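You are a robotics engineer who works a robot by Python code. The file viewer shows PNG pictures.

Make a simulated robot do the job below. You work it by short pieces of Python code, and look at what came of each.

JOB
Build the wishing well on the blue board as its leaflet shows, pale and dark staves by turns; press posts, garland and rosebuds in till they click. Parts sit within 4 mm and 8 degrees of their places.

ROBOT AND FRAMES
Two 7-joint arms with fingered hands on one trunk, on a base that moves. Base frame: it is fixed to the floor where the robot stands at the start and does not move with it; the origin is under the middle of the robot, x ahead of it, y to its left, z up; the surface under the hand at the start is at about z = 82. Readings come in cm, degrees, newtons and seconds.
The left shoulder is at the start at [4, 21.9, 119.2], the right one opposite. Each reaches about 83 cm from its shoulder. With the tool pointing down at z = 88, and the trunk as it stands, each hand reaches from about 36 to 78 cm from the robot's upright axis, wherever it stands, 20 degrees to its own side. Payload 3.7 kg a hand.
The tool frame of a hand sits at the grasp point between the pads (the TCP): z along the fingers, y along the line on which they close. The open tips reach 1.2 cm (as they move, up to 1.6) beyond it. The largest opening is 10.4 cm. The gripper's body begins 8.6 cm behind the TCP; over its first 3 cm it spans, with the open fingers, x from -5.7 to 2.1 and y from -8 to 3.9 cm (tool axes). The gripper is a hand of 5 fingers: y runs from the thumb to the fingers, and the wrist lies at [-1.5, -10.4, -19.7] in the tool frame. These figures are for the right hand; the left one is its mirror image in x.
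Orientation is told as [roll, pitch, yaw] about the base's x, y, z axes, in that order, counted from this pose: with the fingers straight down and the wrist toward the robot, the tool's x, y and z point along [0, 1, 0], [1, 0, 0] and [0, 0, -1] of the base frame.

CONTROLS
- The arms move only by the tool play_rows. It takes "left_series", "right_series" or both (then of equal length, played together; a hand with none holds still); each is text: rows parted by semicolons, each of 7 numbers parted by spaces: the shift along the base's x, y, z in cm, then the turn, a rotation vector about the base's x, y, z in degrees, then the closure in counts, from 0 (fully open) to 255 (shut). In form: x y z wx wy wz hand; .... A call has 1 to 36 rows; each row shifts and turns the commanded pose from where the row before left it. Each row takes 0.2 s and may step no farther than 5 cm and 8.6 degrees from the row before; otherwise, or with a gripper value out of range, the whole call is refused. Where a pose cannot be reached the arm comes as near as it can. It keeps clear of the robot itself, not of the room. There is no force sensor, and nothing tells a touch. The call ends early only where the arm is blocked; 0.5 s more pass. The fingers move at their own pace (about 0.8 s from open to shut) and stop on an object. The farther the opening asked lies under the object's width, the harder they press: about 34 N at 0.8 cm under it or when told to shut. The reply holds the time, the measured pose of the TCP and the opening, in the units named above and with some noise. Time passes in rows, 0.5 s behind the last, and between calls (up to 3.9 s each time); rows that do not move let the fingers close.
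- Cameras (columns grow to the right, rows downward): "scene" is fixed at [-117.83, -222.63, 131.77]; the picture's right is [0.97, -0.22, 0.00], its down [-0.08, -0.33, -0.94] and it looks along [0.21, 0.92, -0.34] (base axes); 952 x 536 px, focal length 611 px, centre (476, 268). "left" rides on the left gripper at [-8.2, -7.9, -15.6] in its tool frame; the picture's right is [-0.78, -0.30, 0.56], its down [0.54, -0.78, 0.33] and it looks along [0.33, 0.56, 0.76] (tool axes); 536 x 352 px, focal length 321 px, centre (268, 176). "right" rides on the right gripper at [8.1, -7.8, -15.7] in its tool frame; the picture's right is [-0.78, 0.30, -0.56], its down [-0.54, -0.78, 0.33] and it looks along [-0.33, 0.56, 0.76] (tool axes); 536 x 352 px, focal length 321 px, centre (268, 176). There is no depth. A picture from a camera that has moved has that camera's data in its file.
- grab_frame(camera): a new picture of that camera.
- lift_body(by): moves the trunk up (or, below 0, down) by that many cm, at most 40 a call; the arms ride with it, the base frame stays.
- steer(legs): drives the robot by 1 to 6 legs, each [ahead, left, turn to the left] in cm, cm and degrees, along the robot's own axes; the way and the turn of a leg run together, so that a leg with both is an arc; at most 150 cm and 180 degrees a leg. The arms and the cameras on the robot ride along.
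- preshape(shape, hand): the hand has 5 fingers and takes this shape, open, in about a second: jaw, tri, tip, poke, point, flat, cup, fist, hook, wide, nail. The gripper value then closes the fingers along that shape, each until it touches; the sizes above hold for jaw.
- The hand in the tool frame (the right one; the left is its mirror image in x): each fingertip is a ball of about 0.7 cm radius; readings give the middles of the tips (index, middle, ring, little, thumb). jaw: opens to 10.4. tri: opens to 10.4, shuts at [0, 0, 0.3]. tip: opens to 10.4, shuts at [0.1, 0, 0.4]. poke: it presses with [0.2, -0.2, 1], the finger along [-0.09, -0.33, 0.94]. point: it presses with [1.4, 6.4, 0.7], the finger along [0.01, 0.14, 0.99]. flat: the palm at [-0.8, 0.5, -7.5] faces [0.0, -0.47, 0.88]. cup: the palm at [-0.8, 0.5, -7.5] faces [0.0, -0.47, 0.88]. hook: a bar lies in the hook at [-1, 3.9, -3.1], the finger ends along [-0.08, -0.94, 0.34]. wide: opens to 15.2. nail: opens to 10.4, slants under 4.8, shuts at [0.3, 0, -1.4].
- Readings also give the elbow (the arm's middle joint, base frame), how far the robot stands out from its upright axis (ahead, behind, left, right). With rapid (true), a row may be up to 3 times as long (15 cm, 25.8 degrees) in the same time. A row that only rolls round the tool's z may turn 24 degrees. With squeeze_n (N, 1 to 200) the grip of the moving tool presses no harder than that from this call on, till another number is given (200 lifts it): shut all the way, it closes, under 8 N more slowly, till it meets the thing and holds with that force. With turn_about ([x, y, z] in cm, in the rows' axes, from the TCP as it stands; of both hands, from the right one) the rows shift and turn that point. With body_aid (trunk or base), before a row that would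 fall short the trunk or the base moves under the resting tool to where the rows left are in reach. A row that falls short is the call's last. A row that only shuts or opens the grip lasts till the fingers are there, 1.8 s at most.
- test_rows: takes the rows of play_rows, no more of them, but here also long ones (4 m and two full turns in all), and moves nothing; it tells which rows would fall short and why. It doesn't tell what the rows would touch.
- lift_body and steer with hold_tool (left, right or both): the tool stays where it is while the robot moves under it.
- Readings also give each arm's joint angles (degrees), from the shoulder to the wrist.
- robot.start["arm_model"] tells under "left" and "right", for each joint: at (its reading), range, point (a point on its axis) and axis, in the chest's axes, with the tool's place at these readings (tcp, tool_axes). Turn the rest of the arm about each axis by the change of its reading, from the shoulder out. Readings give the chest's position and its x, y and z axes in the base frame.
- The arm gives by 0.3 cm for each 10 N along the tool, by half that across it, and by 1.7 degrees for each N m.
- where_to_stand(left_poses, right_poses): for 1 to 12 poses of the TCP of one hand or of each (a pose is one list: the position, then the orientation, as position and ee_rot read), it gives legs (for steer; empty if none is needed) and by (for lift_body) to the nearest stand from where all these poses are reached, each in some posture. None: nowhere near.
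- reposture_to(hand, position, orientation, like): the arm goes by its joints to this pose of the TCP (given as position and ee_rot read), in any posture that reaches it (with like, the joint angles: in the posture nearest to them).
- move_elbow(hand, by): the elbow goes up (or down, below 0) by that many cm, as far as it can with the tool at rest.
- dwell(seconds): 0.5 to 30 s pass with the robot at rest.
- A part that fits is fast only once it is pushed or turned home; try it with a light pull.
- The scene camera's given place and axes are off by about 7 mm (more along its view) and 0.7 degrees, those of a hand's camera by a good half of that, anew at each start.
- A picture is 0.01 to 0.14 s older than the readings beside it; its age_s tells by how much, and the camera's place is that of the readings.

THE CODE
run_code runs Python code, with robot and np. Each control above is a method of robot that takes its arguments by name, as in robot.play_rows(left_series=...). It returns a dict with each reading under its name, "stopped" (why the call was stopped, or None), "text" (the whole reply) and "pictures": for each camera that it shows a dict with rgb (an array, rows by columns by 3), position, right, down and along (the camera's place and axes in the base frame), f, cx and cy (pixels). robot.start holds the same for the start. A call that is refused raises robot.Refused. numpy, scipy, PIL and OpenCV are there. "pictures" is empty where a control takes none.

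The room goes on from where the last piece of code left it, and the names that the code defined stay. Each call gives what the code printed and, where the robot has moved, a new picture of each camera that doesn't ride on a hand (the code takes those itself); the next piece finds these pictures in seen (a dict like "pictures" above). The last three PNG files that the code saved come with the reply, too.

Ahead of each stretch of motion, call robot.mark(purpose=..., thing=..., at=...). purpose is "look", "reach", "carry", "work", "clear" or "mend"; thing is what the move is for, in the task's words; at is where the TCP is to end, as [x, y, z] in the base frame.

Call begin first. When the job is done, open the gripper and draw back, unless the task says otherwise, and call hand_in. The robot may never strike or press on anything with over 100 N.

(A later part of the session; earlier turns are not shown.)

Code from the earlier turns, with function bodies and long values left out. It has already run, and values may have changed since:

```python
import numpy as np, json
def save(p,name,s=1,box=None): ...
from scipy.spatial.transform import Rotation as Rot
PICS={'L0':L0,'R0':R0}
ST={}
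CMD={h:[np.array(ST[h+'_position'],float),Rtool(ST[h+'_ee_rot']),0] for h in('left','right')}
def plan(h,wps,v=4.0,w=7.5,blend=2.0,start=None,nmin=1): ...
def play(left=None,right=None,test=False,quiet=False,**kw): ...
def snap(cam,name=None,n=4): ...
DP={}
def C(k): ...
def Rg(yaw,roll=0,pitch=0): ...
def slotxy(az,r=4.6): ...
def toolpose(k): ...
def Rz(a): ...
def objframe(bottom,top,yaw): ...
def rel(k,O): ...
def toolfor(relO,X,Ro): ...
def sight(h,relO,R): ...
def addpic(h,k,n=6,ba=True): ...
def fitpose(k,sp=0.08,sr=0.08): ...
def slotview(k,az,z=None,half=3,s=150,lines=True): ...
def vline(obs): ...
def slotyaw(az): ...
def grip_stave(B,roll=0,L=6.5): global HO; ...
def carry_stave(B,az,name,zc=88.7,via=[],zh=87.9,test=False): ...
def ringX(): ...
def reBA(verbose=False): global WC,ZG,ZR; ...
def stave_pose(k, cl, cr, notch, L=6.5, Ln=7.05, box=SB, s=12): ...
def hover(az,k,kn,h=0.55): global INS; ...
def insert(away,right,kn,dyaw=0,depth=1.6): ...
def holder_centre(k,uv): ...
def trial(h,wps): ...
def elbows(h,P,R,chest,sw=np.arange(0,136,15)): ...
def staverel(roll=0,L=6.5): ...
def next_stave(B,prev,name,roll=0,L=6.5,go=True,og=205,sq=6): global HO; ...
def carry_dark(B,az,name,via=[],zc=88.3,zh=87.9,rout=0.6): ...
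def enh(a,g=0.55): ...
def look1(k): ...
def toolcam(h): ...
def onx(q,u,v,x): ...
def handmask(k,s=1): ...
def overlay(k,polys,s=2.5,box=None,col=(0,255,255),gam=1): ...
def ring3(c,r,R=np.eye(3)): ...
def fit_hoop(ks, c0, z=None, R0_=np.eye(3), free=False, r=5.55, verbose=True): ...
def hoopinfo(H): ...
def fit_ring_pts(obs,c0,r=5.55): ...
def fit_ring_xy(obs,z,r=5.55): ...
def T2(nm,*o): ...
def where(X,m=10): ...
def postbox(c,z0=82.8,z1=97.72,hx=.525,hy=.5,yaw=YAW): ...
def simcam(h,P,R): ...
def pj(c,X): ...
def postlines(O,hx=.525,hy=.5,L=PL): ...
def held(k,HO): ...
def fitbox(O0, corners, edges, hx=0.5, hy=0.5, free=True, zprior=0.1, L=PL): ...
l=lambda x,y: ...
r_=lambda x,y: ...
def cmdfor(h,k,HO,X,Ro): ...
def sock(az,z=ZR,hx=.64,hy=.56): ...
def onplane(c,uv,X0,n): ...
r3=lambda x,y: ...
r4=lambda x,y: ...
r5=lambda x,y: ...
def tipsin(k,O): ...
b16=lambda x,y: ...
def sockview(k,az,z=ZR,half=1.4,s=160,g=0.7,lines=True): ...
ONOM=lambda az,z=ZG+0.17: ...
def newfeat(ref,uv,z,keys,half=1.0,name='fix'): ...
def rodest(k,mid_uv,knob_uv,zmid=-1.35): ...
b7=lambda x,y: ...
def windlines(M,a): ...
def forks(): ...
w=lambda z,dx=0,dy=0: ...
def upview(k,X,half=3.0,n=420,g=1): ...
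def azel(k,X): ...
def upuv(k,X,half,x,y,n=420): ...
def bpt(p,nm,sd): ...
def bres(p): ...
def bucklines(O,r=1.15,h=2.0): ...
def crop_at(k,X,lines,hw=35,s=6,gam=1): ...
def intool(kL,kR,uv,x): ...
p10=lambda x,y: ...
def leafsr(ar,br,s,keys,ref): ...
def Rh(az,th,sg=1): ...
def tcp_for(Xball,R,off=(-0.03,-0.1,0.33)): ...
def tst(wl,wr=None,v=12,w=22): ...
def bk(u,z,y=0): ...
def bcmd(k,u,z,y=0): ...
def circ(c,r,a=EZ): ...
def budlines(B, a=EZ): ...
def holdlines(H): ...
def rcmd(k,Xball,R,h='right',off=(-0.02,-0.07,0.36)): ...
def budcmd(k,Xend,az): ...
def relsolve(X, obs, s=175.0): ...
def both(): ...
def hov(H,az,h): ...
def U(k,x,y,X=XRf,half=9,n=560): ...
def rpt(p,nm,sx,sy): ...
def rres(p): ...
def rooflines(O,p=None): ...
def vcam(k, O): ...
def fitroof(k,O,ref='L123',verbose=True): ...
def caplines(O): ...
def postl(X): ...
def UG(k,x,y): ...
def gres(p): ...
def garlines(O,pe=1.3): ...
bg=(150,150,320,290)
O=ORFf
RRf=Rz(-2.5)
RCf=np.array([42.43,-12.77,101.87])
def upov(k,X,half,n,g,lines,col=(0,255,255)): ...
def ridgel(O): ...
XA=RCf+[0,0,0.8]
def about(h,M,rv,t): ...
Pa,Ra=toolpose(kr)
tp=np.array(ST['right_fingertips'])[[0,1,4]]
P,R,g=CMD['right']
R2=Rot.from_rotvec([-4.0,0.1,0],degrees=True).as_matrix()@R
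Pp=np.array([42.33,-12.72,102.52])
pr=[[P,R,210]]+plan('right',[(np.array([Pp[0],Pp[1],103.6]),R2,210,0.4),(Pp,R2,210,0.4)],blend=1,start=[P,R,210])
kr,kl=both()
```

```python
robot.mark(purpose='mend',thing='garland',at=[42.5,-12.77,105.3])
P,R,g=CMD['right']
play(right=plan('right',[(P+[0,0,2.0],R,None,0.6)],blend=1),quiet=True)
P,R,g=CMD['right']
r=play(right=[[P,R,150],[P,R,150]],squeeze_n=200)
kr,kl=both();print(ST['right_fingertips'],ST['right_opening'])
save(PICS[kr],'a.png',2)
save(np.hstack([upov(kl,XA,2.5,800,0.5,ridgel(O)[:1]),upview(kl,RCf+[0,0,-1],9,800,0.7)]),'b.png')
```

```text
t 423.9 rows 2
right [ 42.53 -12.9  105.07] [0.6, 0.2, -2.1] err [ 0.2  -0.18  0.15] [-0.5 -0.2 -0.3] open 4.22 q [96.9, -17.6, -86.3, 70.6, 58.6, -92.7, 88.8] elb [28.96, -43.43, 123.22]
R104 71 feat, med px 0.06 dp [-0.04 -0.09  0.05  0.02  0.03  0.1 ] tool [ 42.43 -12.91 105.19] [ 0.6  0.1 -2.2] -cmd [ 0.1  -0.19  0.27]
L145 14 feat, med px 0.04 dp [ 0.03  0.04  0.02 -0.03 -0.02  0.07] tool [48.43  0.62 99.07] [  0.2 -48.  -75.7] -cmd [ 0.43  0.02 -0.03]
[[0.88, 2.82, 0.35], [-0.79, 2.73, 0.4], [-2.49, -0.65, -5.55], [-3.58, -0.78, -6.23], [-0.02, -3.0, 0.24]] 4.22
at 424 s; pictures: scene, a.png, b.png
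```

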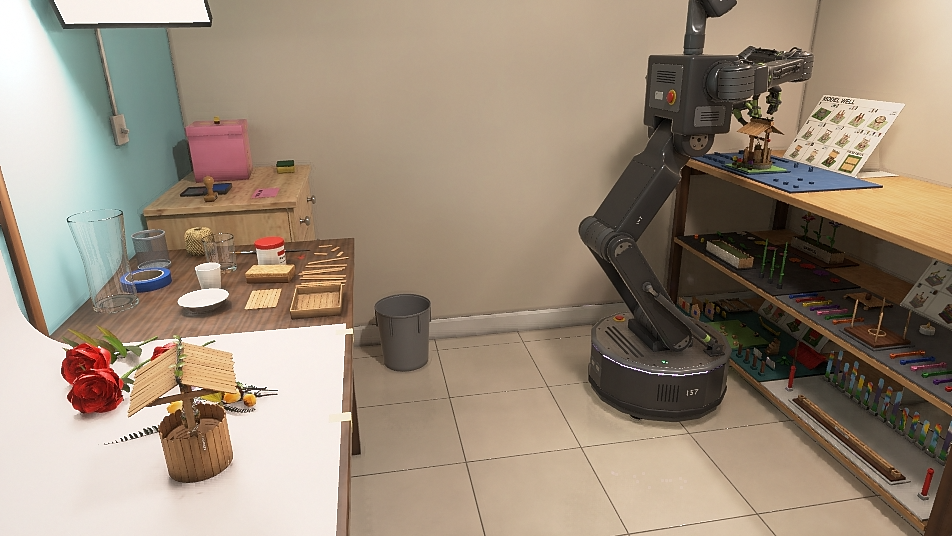

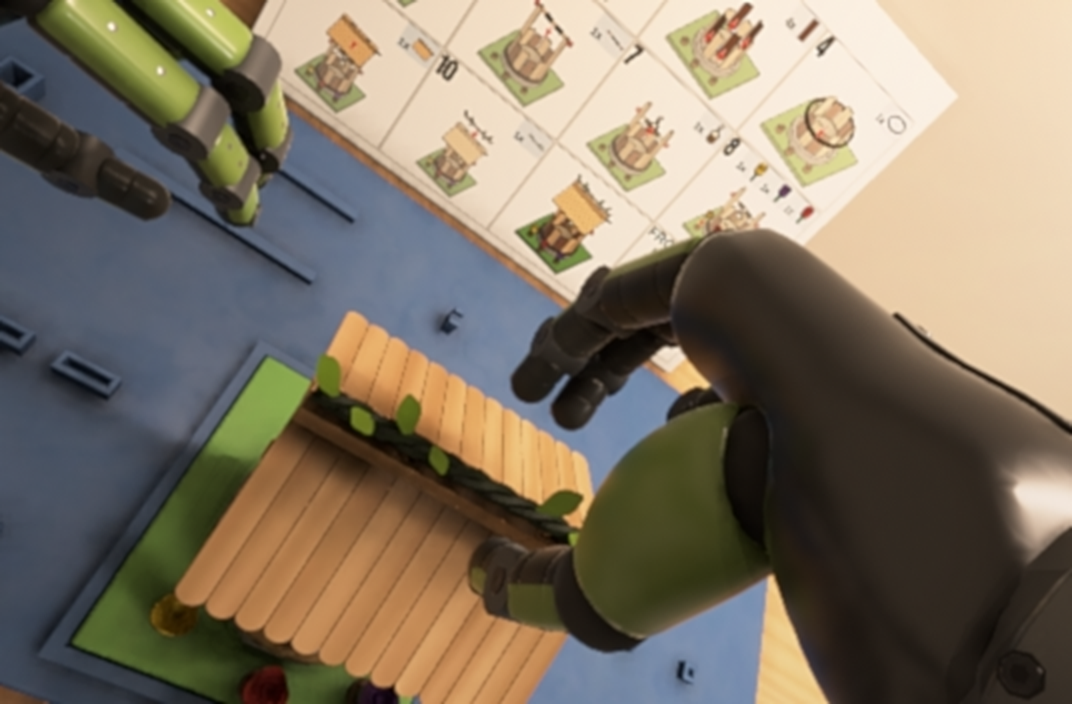

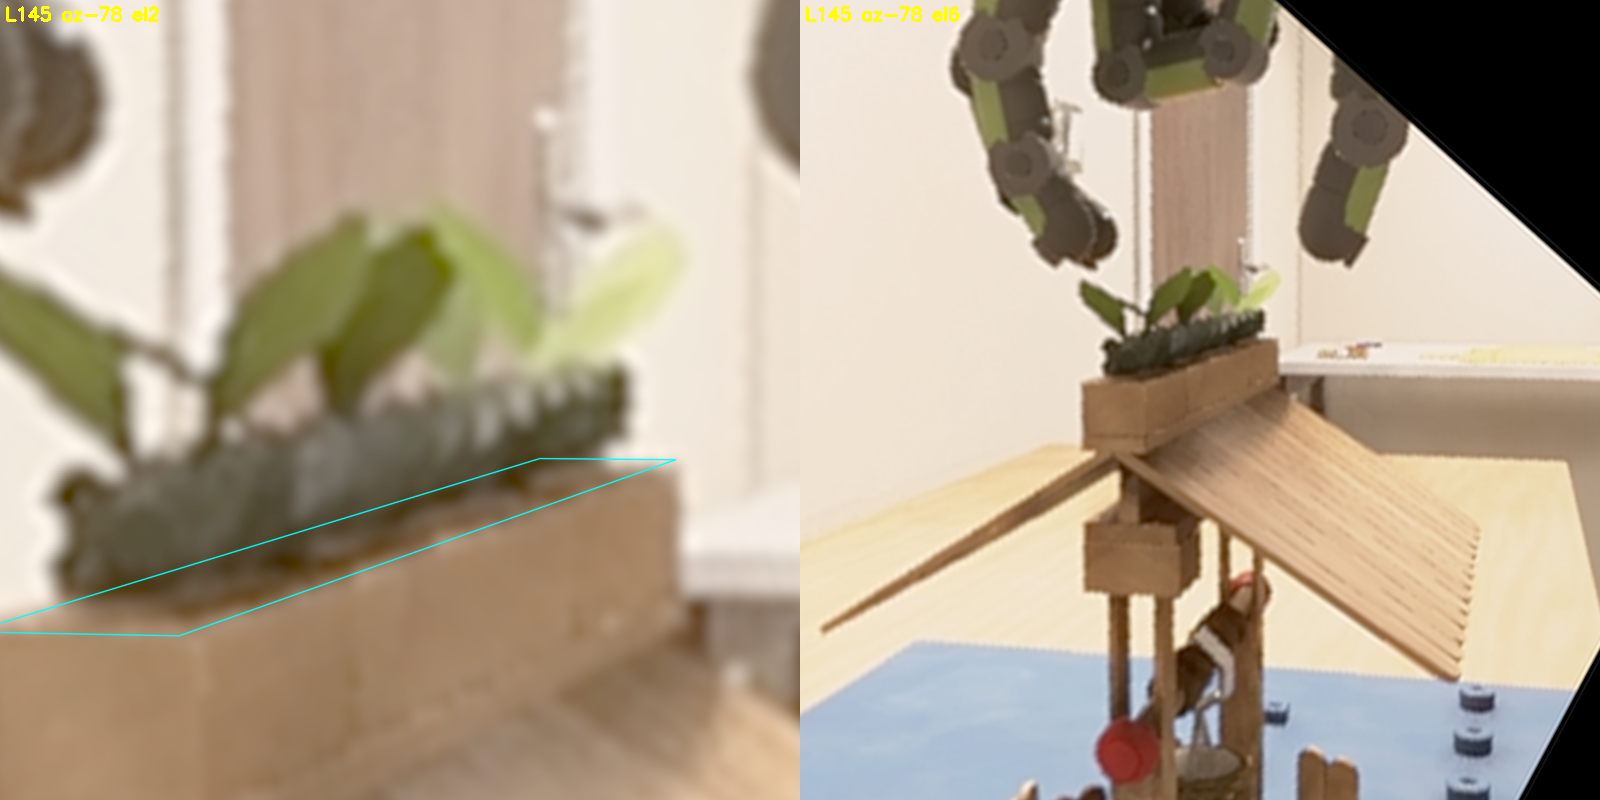

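```python
robot.mark(purpose='work',thing='garland',at=[42.45,-12.77,102.9])
P,R,g=CMD['right'];Pp=np.array([42.31,-12.70,102.5])
play(right=plan('right',[(np.array([Pp[0],Pp[1],103.9]),R,210,0.35),(Pp,R,210,0.4)],blend=1),squeeze_n=10)
kr,kl=both();print(ST['right_fingertips'],ST['right_opening'])
Pa,Ra=toolpose(kr);tp=np.array(ST['right_fingertips'])[[0,1,4]];print(((Pa+tp@Ra.T-RCf)@RRf).round(2))
save(np.hstack([upov(kl,XA,2.5,800,0.5,ridgel(O)[:1]),overlay(kr,[],800/140,(170,150,310,290),gam=0.6)[:800]]),'b.png');KB=kl
```

```text
t 426.1 rows 7
right [ 42.2  -12.69 102.76] [0.6, 0.2, -2.1] err [-0.11  0.01  0.26] [-0.5 -0.2 -0.3] open 1.89 q [94.4, -17.7, -88.1, 71.2, 56.9, -91.6, 90.2] elb [28.89, -43.37, 121.32]
R105 58 feat, med px 0.07 dp [-0.1  -0.01 -0.02 -0.01  0.04  0.07] tool [ 42.32 -12.73 102.92] [ 0.5  0.1 -2.2] -cmd [ 0.01 -0.03  0.42]
L146 14 feat, med px 0.05 dp [ 0.03  0.04  0.02 -0.03 -0.02  0.07] tool [48.43  0.62 99.07] [  0.2 -48.  -75.7] -cmd [ 0.43  0.02 -0.03]
[[0.9, 1.65, 0.34], [-0.92, 1.58, 0.43], [-2.49, -0.65, -5.55], [-3.7, -0.8, -6.18], [-0.07, -1.67, 0.23]] 1.92
[[ 1.53  0.94  0.71]
 [ 1.47 -0.87  0.61]
 [-1.78 -0.04  0.82]]
at 427 s; pictures: scene, b.png
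```

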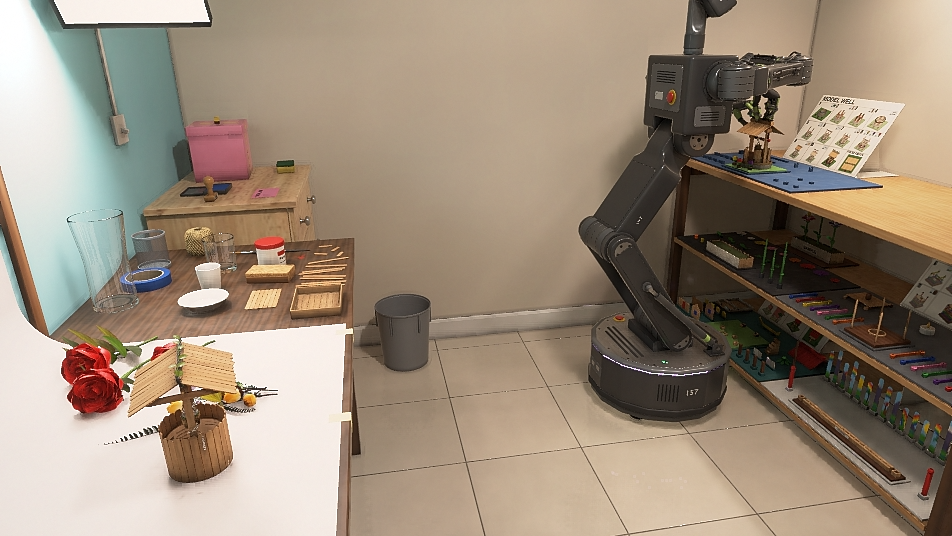

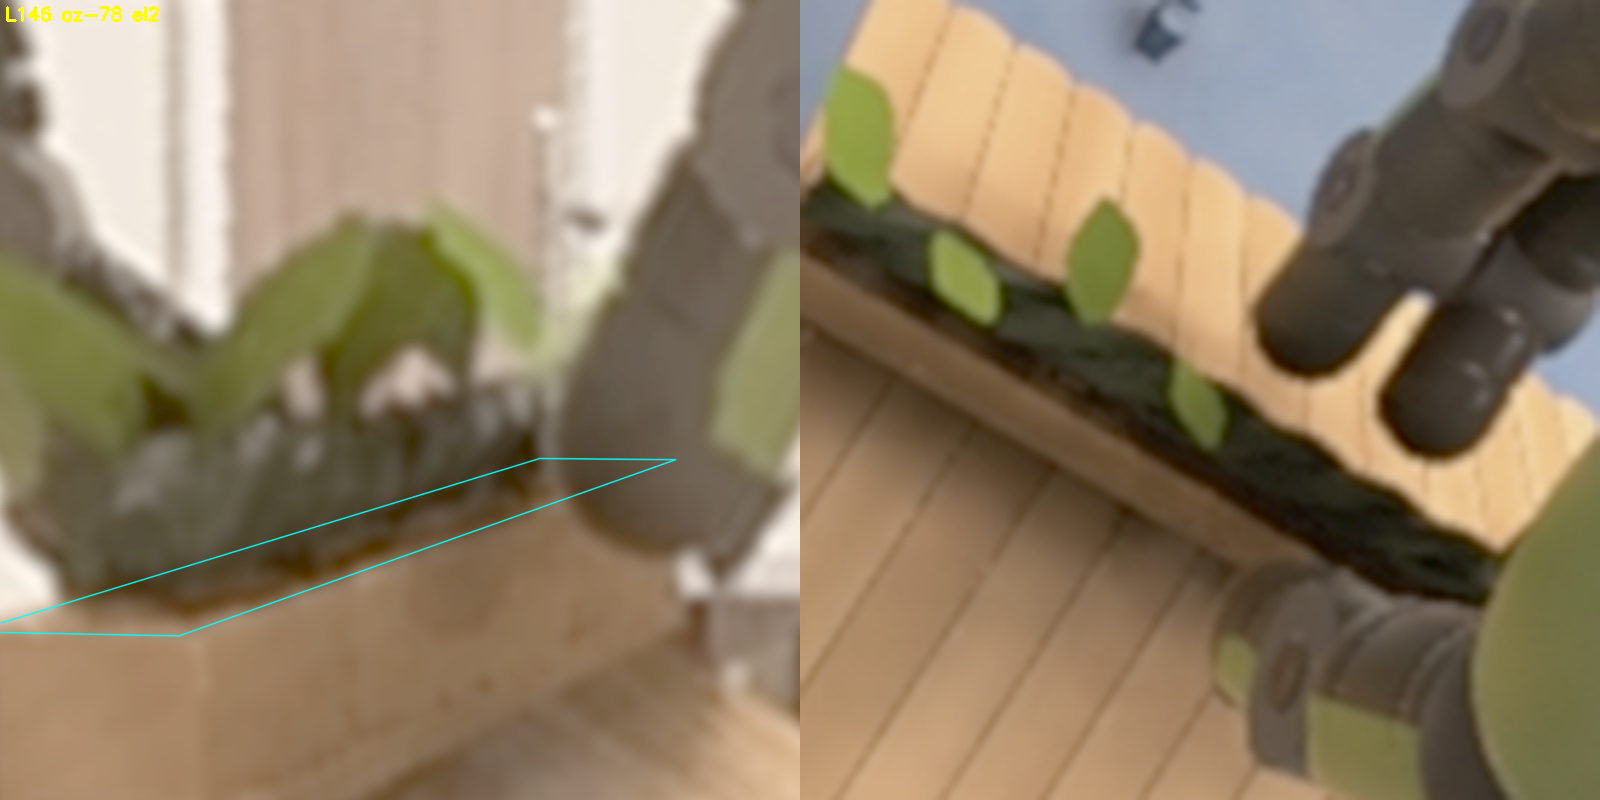

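```python
print(ST['right_position'],ST['right_opening'],ST['right_fingertips'])
kl='L146'
a=upov(kl,XA,2.5,700,0.5,ridgel(O)[:1]); b=upview(kl,RCf+[0,0,-3],9,700,0.7)
from PIL import Image
Image.fromarray(np.hstack([a,b])).save('/tmp/a.png')
Image.fromarray(PICS['R105']['rgb']).resize((1072,704)).save('/tmp/b.png')
```

```text
[42.22, -12.69, 102.77] 1.92 [[0.9, 1.65, 0.34], [-0.92, 1.58, 0.43], [-2.49, -0.65, -5.55], [-3.7, -0.8, -6.18], [-0.07, -1.67, 0.23]]
at 427 s; pictures: a.png, b.png
```

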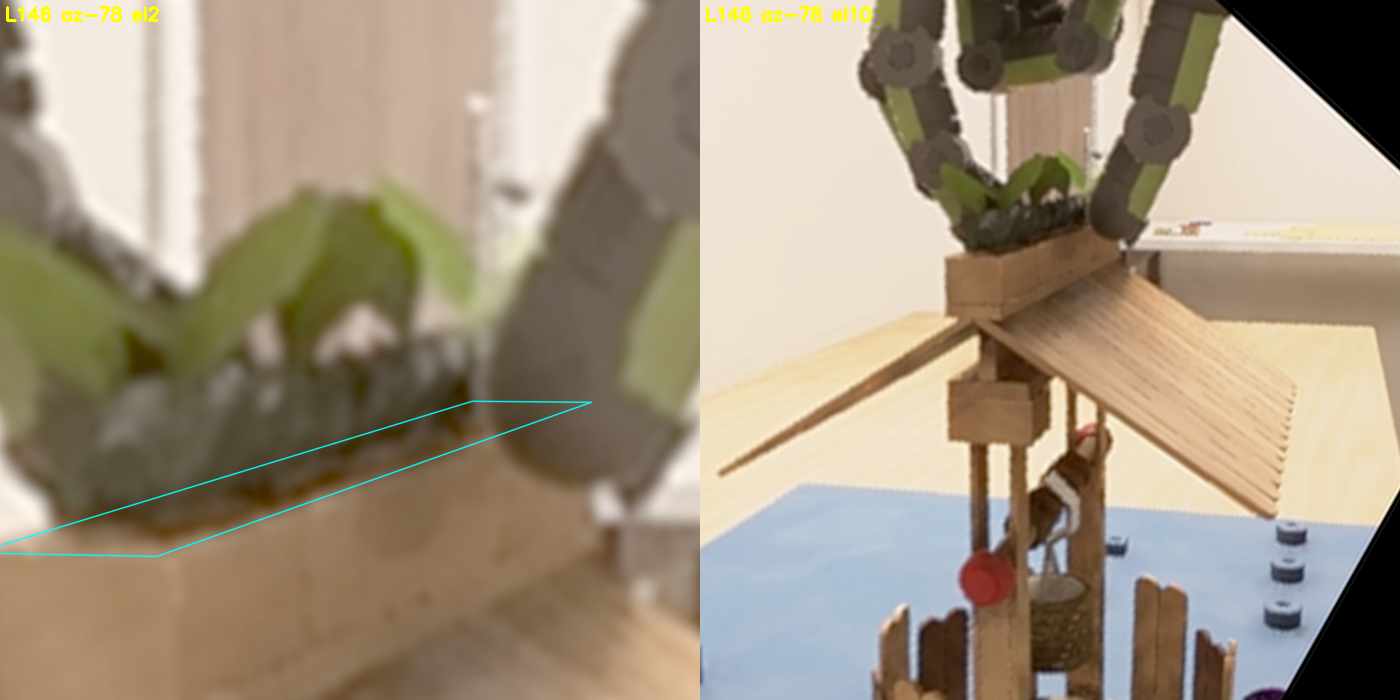

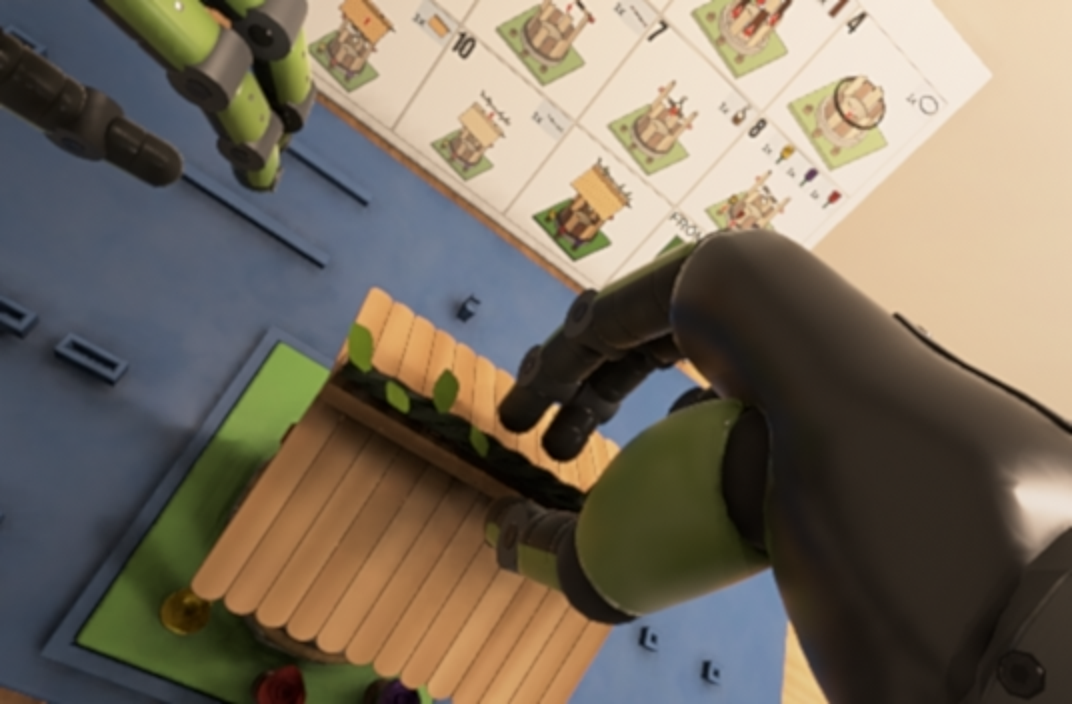

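```python
robot.mark(purpose='work',thing='garland',at=[42.42,-12.7,102.8])
Rr=CMD['right'][1]
P0=np.array([42.42,-12.70,102.43])
play(right=[[P0,Rr,210],[P0,Rr,255]],squeeze_n=3)
print(ST['right_fingertips'])
kr,kl=both();KB=kl
print(ST['right_opening'],ST['right_fingertips'])
a=upov(kl,XA,2.5,700,0.5,ridgel(O)[:1]); b=upview(kl,RCf+[0,0,-3],9,700,0.7)
Image.fromarray(np.hstack([a,b])).save('/tmp/a.png')
Image.fromarray(PICS[kr]['rgb']).resize((1072,704)).save('/tmp/b.png')
```

```text
t 427.9 rows 2
right [ 42.48 -12.61 102.91] [0.6, 0.2, -2.2] err [0.06 0.09 0.48] [-0.5 -0.2 -0.4] open 0.24 q [94.5, -17.8, -88.0, 70.8, 56.8, -91.5, 89.9] elb [29.18, -43.53, 121.79]
[[0.83, 0.81, 0.52], [-0.94, 0.88, 0.36], [-2.44, -0.72, -5.68], [-3.62, -0.82, -6.29], [-0.05, -1.18, 0.33]]
R106 61 feat, med px 0.07 dp [ 0.   -0.04  0.02 -0.06  0.01  0.06] tool [ 42.43 -12.66 103.01] [ 0.5  0.1 -2.4] -cmd [0.01 0.04 0.58]
L147 14 feat, med px 0.06 dp [ 0.03  0.04  0.02 -0.03 -0.02  0.07] tool [48.43  0.61 99.07] [  0.2 -48.  -75.7] -cmd [ 0.43  0.01 -0.03]
0.31 [[0.83, 0.81, 0.52], [-0.85, 0.83, 0.45], [-2.53, -0.73, -5.96], [-3.57, -0.84, -6.64], [-0.05, -1.18, 0.33]]
at 428 s; pictures: scene, a.png, b.png
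```

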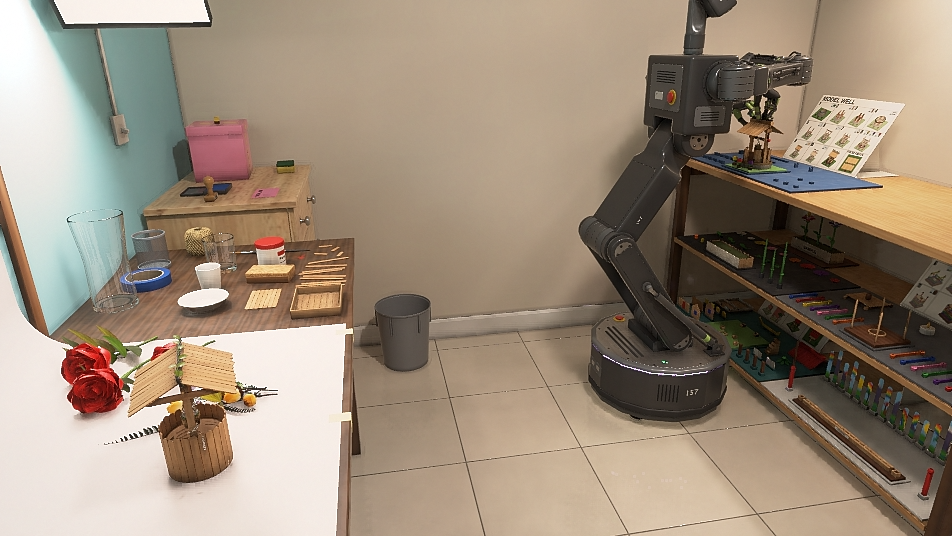

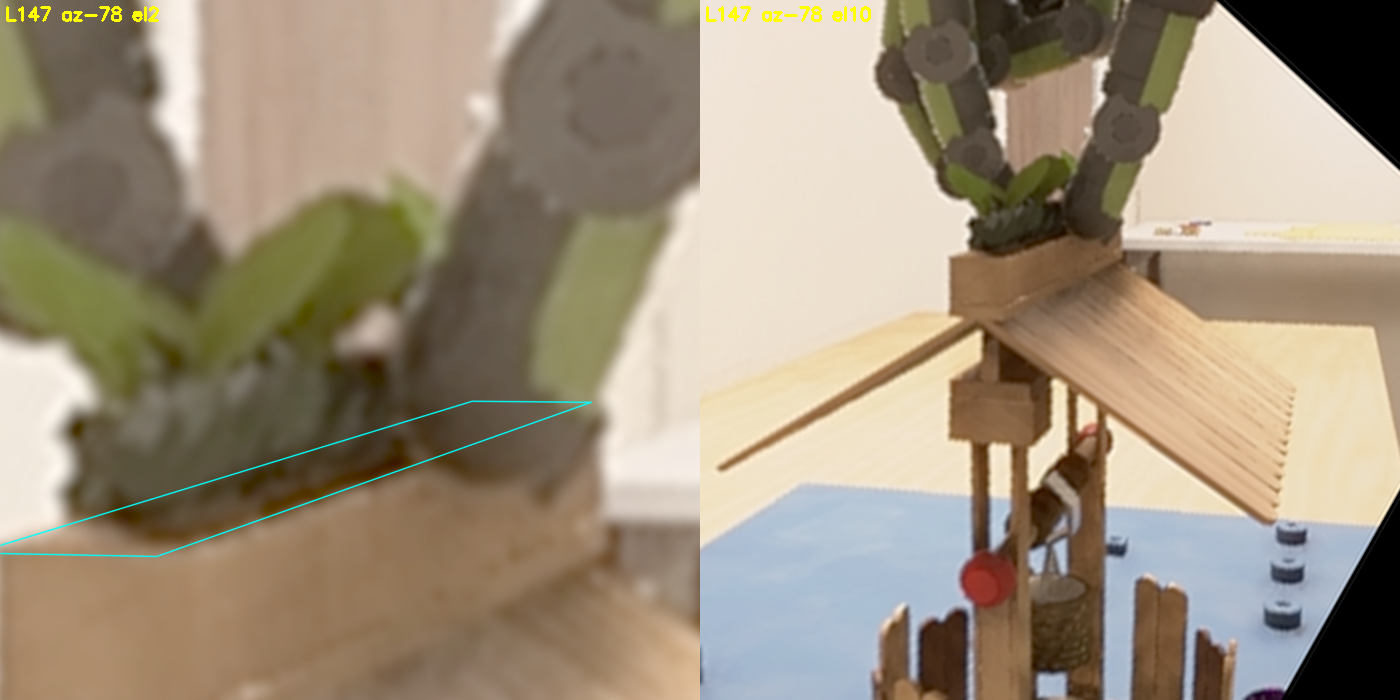

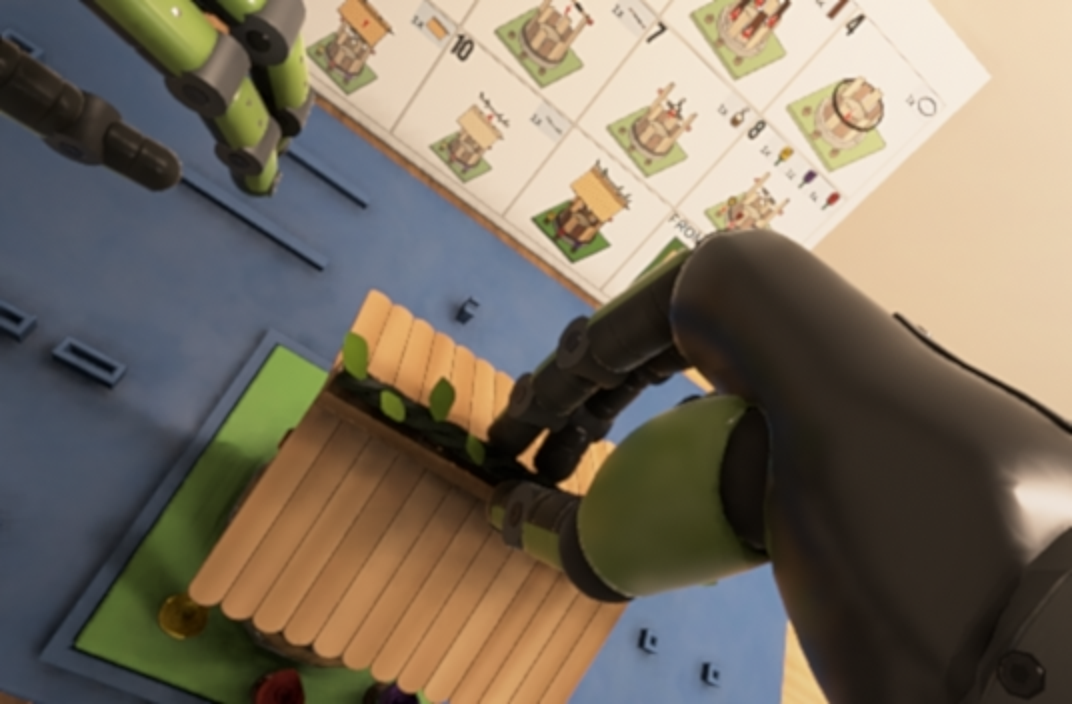

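```python
P1=P0+[0.04,0,0.45]
play(right=[[P0+[0.02,0,0.22],Rr,255],[P1,Rr,255]])
kr,kl=both()
print(ST['right_opening'],ST['right_fingertips'])
ims=[]
for k in (KB,kl):
    a=upov(k,XA,2.5,600,0.5,ridgel(O)[:1]); b=upview(k,RCf+[0,0,-3],9,600,0.7)
    ims.append(np.hstack([a,b]))
Image.fromarray(np.vstack(ims)).save('/tmp/a.png')
Image.fromarray(PICS[kr]['rgb']).resize((1072,704)).save('/tmp/b.png')
```

```text
t 429.2 rows 2
right [ 42.64 -12.63 103.23] [0.6, 0.2, -2.1] err [0.18 0.07 0.35] [-0.5 -0.2 -0.3] open 0.32 q [94.8, -17.8, -87.6, 70.7, 57.0, -91.7, 89.6] elb [29.04, -43.46, 121.97]
R107 64 feat, med px 0.06 dp [-0.12  0.01  0.03 -0.01  0.02  0.06] tool [ 42.52 -12.76 103.35] [ 0.5  0.1 -2.2] -cmd [ 0.06 -0.06  0.47]
L148 14 feat, med px 0.03 dp [ 0.04  0.05  0.02 -0.03 -0.01  0.06] tool [48.44  0.64 99.07] [  0.1 -47.9 -75.7] -cmd [ 0.44  0.04 -0.03]
0.32 [[0.81, 0.78, 0.32], [-0.85, 0.83, 0.45], [-2.46, -0.62, -5.95], [-3.61, -0.63, -6.68], [-0.05, -1.18, 0.33]]
at 430 s; pictures: scene, a.png, b.png
```

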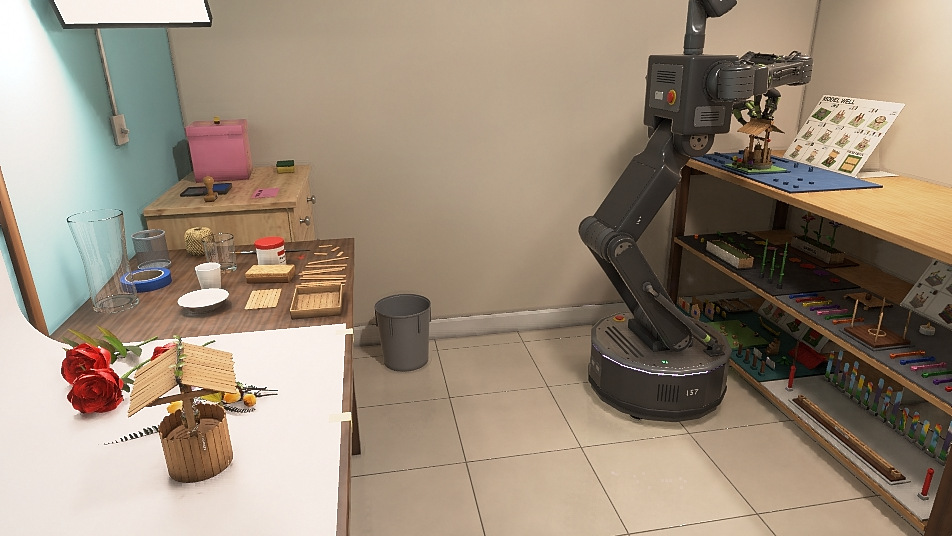

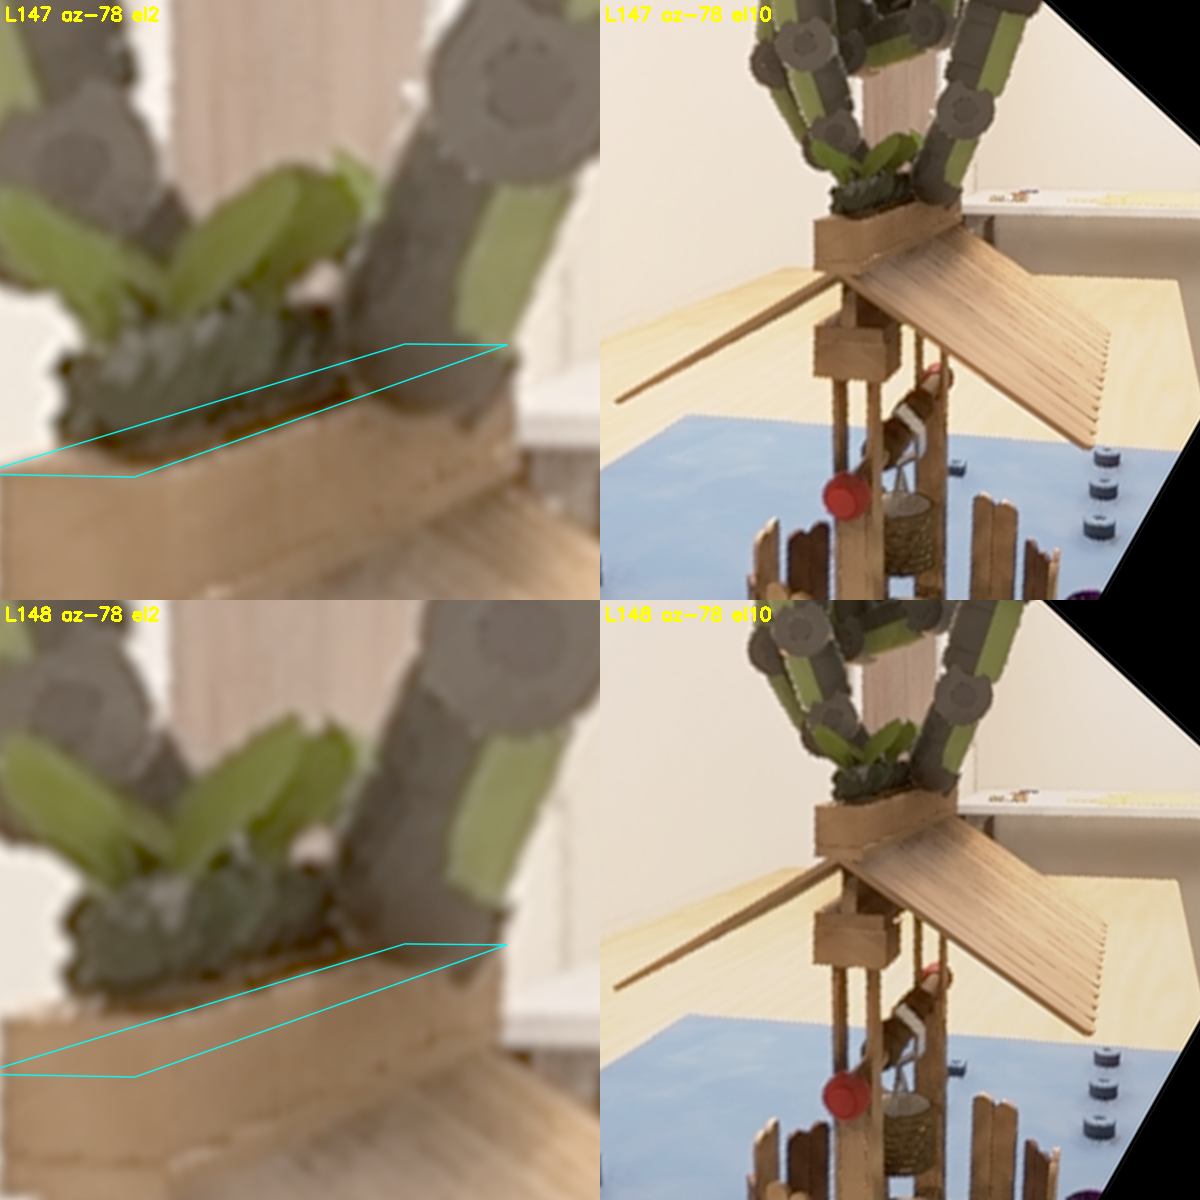

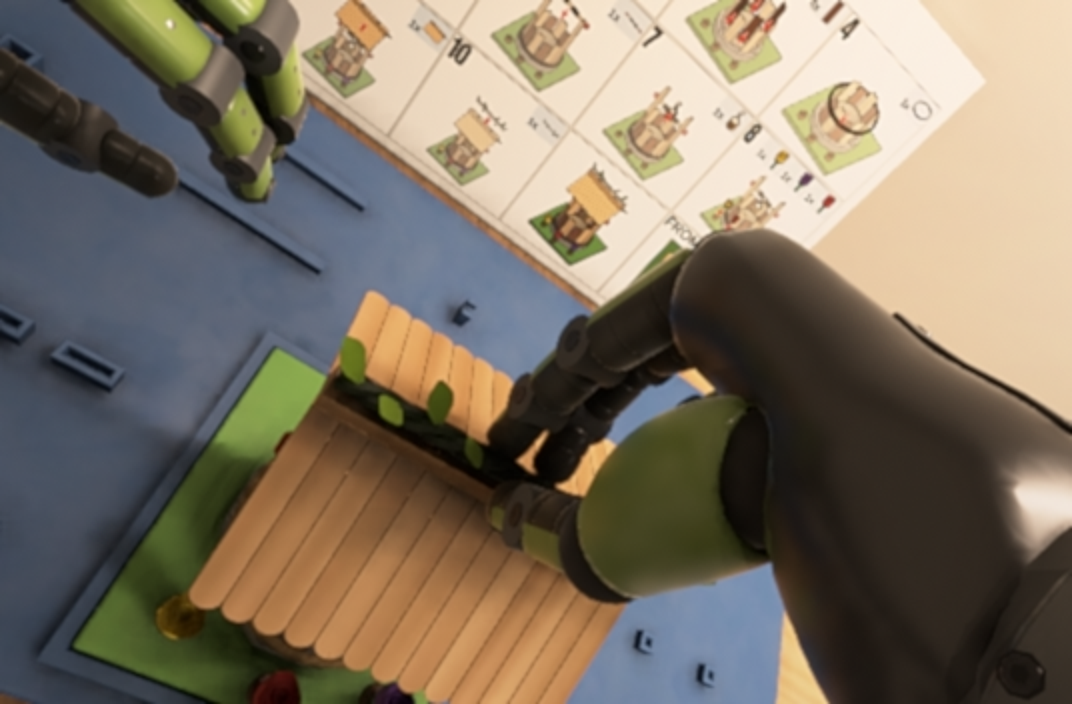

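```python
P2=P0+[0.08,0,-0.03]
play(right=[[P0+[0.06,0,0.2],Rr,255],[P2,Rr,255]],quiet=True)
robot.mark(purpose='clear',thing='garland',at=[42.5,-12.7,107.5])
play(right=[[P2,Rr,185]],squeeze_n=20)
print(ST['right_opening'],ST['right_fingertips'])
kr,kl=both()
ims=[]
for k in ('L146',kl):
    a=upov(k,XA,2.5,600,0.5,ridgel(O)[:1]); b=upview(k,RCf+[0,0,-3],9,600,0.7)
    ims.append(np.hstack([a,b]))
Image.fromarray(np.vstack(ims)).save('/tmp/a.png')
Image.fromarray(PICS[kr]['rgb']).resize((1072,704)).save('/tmp/b.png')
```

```text
t 431.9 rows 1
right [ 42.72 -12.71 102.76] [0.6, 0.2, -2.1] err [ 0.22 -0.01  0.36] [-0.5 -0.2 -0.3] open 2.77 q [95.1, -17.6, -89.1, 70.8, 57.9, -90.5, 90.3] elb [28.94, -43.66, 121.73]
2.77 [[0.9, 2.13, 0.42], [-0.75, 2.08, 0.31], [-2.48, -0.69, -5.61], [-3.69, -0.78, -6.15], [-0.06, -2.24, 0.3]]
R108 58 feat, med px 0.06 dp [-0.08  0.01 -0.08  0.02  0.12  0.13] tool [ 42.61 -12.81 102.86] [ 0.5  0.1 -2.2] -cmd [ 0.11 -0.11  0.46]
L149 13 feat, med px 0.03 dp [ 0.02  0.06  0.01 -0.03 -0.02  0.06] tool [48.43  0.64 99.07] [  0.2 -48.  -75.7] -cmd [ 0.43  0.04 -0.03]
at 432 s; pictures: scene, a.png, b.png
```

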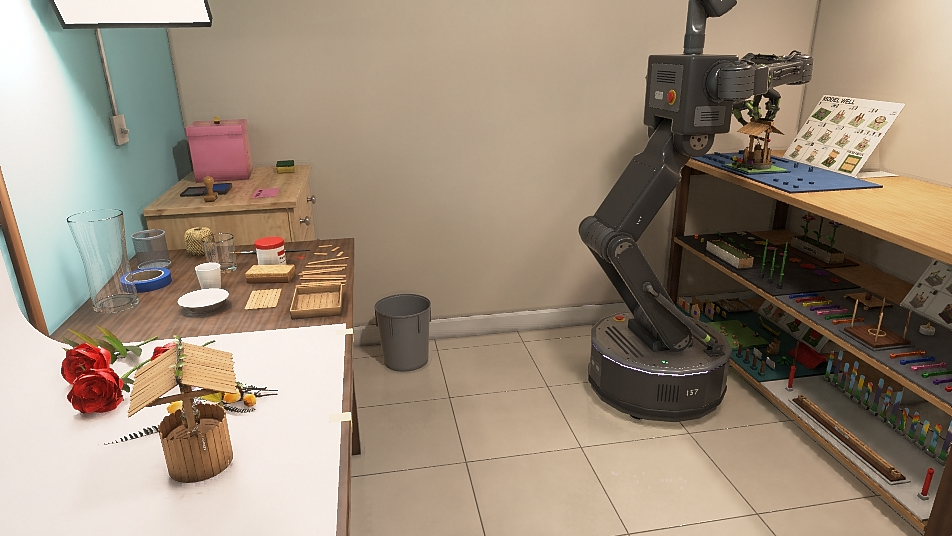

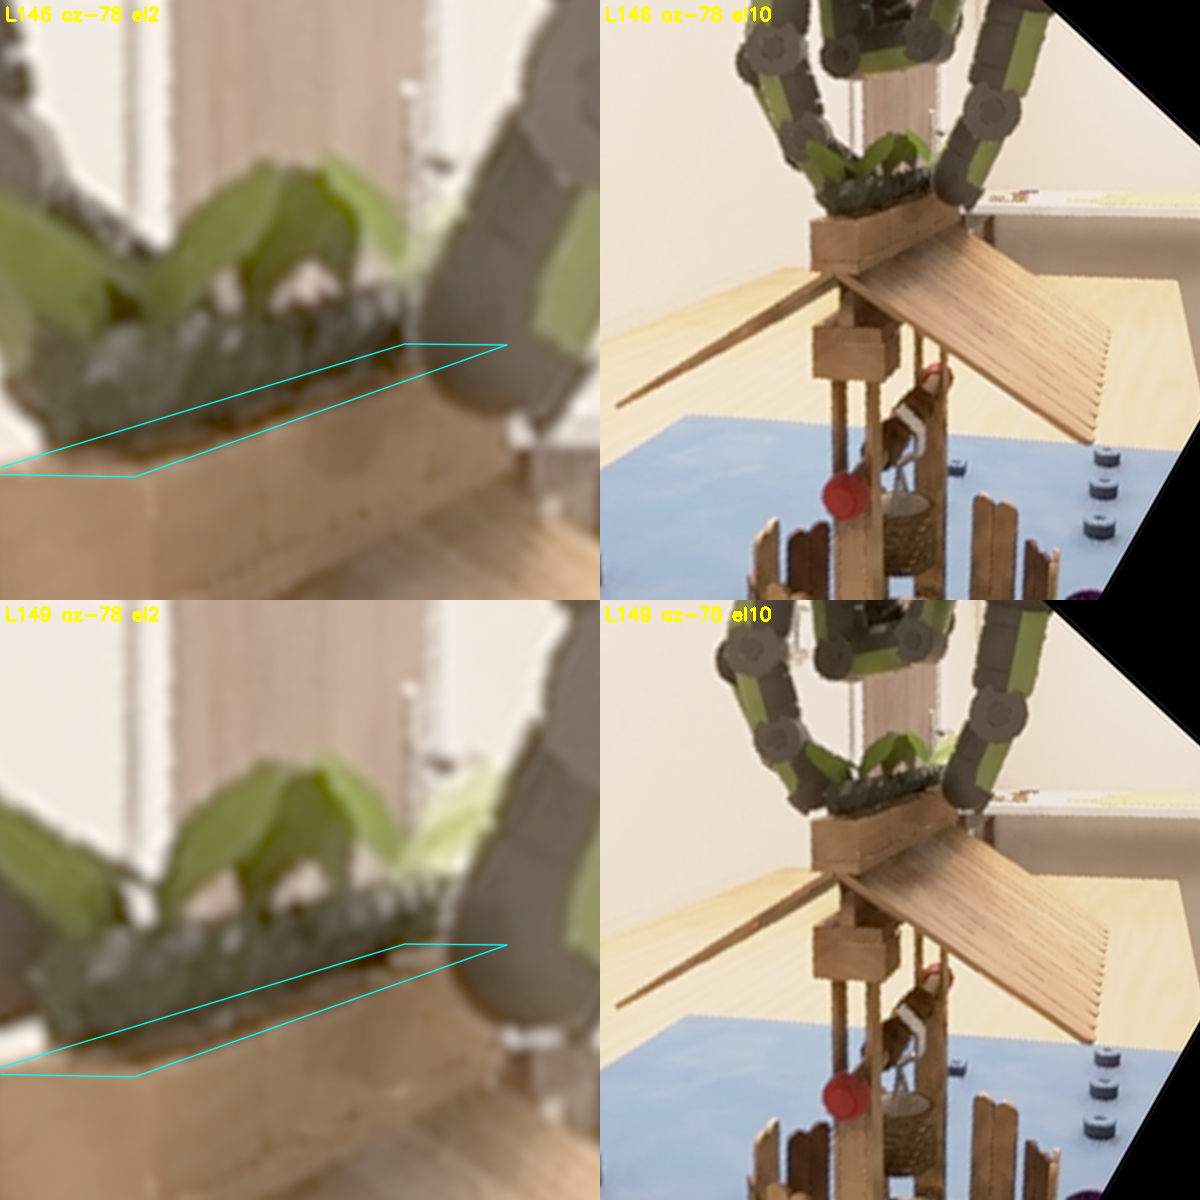

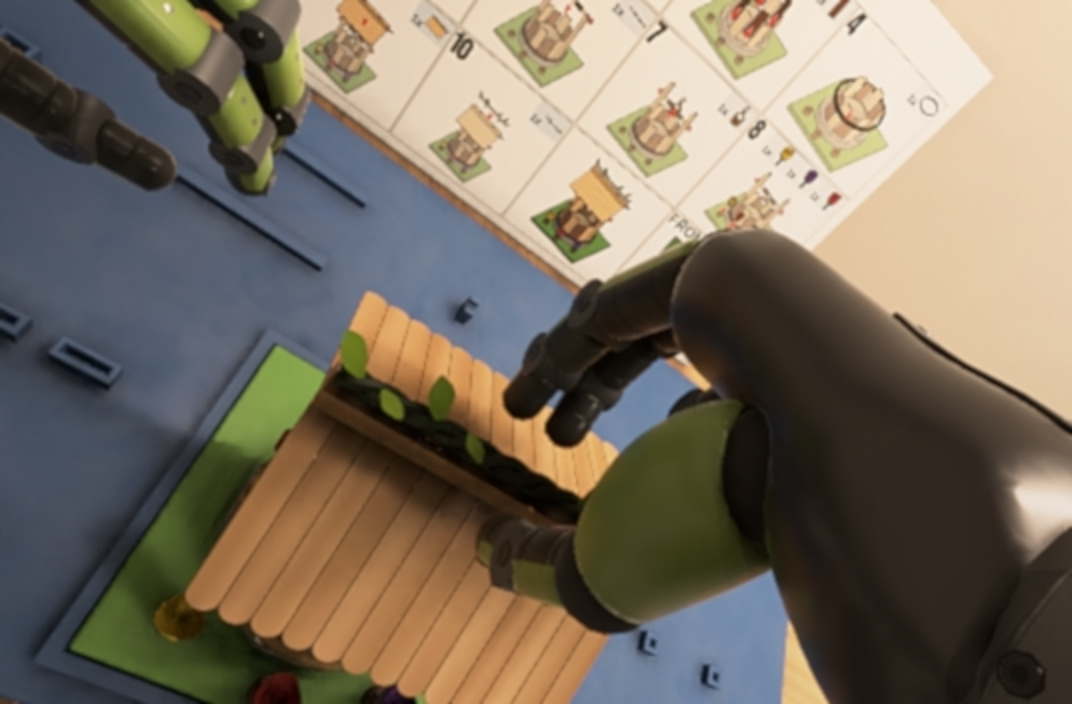

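```python
for h in('left','right'): print(h,ST[h+'_position'],ST[h+'_ee_rot'],ST[h+'_joint angles'],ST[h+'_elbow'])
print(ST['chest position'],ST['stands out'],ST['robot x, y, heading'])
CAMT={'left':(np.array([-8.2,-7.9,-15.6]),np.array([-0.78,-0.30,0.56]),np.array([0.54,-0.78,0.33]),np.array([0.33,0.56,0.76])),
      'right':(np.array([8.1,-7.8,-15.7]),np.array([-0.78,0.30,-0.56]),np.array([-0.54,-0.78,0.33]),np.array([-0.33,0.56,0.76]))}
def see(h,P,R,pts):
    p,r,d,a=CAMT[h];c=np.array(P)+R@p
    out=[]
    for X in pts:
        v=R.T@(np.array(X)-c);out.append((int(268+321*(v@r)/(v@a)),int(176+321*(v@d)/(v@a))))
    v=np.array(pts[0])-c
    print(h,P,'cam',np.round(c,1),'az %.0f el %.0f d %.0f'%(np.degrees(np.arctan2(v[1],v[0])),np.degrees(np.arcsin(-v[2]/np.linalg.norm(v))),np.linalg.norm(v)),out,'wrist',np.round(np.array(P)+R@np.array([1.5 if h=='left' else -1.5,-10.4,-19.7]),1))
pts=[(42.5,-12.8,94.9),(42.5,-12.8,103),(42.5,-12.8,83),(42.5,-20,90),(42.5,-5,90),(34,-12.8,85)]
see('left',CMD['left'][0],CMD['left'][1],pts)
for P,R in [((37,3,99),Rg(-60,0,-48)),((35,2,99),Rg(-55,0,-48)),((38,5,100),Rg(-60,0,-48))]: see('left',P,R,pts)
for P,R in [((36,-30,101),Rg(50,0,-45)),((33,-29,100),Rg(50,0,-45)),((33,-29,104),Rg(45,0,-30)),((30,-25,104),Rg(30,0,-30))]: see('right',P,R,pts)
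```

```text
left [48.44, 0.56, 99.25] [0.1, -47.9, -75.8] [51.2, 53.0, -42.3, 48.6, 148.7, -88.1, -94.2] [16.45, 13.37, 108.05]
right [42.73, -12.71, 102.76] [0.6, 0.2, -2.1] [95.1, -17.6, -89.1, 70.8, 57.9, -90.5, 90.3] [28.94, -43.66, 121.73]
[-4.26, -32.78, 119.31] [57.9, 32.2, 59.7, 28.3] [-4.82, -33.05, -0.2]
left [48.   0.6 99.1] cam [ 35.7  14.8 103.7] az -76 el 17 d 30 [(406, 162), (352, 83), (481, 270), (436, 174), (441, 265), (592, 216)] wrist [ 43.9  21.9 104.6]
left (37, 3, 99) cam [ 21.5  13.5 103.6] az -51 el 14 d 35 [(347, 180), (302, 117), (410, 267), (395, 181), (343, 267), (485, 239)] wrist [ 27.5  22.5 104.5]
left (35, 2, 99) cam [ 18.6  11.1 103.6] az -45 el 14 d 35 [(341, 184), (296, 121), (404, 271), (394, 183), (330, 272), (474, 249)] wrist [ 23.8  20.6 104.5]
left (38, 5, 100) cam [ 22.5  15.5 104.6] az -55 el 16 d 36 [(368, 175), (324, 113), (429, 261), (412, 177), (366, 260), (506, 231)] wrist [ 28.5  24.5 105.5]
right (36, -30, 101) cam [ 19.1 -37.5 106.6] az 47 el 19 d 36 [(156, 170), (201, 108), (97, 255), (163, 253), (103, 165), (18, 238)] wrist [ 23.5 -47.3 107.6]
right (33, -29, 100) cam [ 16.1 -36.5 105.6] az 42 el 17 d 37 [(186, 175), (229, 116), (128, 254), (195, 253), (132, 169), (63, 238)] wrist [ 20.5 -46.3 106.6]
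right (33, -29, 104) cam [ 16.9 -33.6 113.7] az 39 el 30 d 38 [(180, 156), (221, 102), (130, 221), (186, 233), (132, 139), (66, 217)] wrist [ 20.7 -43.4 115.9]
right (30, -25, 104) cam [ 13.3 -25.3 113.7] az 23 el 31 d 37 [(181, 163), (223, 108), (130, 229), (199, 239), (117, 145), (74, 245)] wrist [ 14.4 -35.7 115.9]
at 432 s; pictures: none, as the robot has not moved
```

```python
Rr=CMD['right'][1]
wr=[((42.5,-12.7,108.5),Rr,170,2.5),((40.5,-24,109),Rg(22,0,-18),60),((38,-32,103),Rg(50,0,-42),0)]
wl=[((46.0,3.5,100.5),Rg(-68,0,-48),190,2.5),((37,5,101),Rg(-48,0,-48),0)]
see('right',wr[-1][0],wr[-1][1],pts);see('left',wl[-1][0],wl[-1][1],pts);see('left',wl[0][0],wl[0][1],pts)
pr=plan('right',wr);pl=plan('left',wl,nmin=8)
print(len(pr),len(pl))
r=play(left=pl,right=pr,test=True)
```

```text
right (38, -32, 103) cam [ 21.3 -39.3 109.4] az 51 el 23 d 37 [(128, 162), (171, 100), (71, 244), (131, 245), (80, 155), (-14, 227)] wrist [ 25.7 -49.  110.7]
left (37, 5, 101) cam [ 19.6  12.1 105.6] az -47 el 18 d 35 [(398, 170), (353, 105), (461, 260), (453, 169), (387, 259), (548, 242)] wrist [ 23.7  22.1 106.5]
left (46.0, 3.5, 100.5) cam [ 32.1  16.1 105.1] az -70 el 18 d 32 [(416, 165), (366, 92), (485, 266), (450, 172), (437, 263), (592, 222)] wrist [ 39.3  24.1 106. ]
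13 8
every row is in reach
left fingertips at the last pose, as now bent (base frame): [[37.8, 3.0, 102.3], [39.0, 4.2, 102.3], [36.2, 9.9, 104.3], [36.8, 11.1, 104.6], [36.7, 5.7, 99.3]]
right fingertips at the last pose, as now bent (base frame): [[38.6, -30.0, 104.5], [39.9, -31.2, 104.5], [37.2, -36.9, 107.0], [37.8, -38.0, 107.4], [37.2, -33.1, 101.6]]
at 432 s; pictures: scene
```

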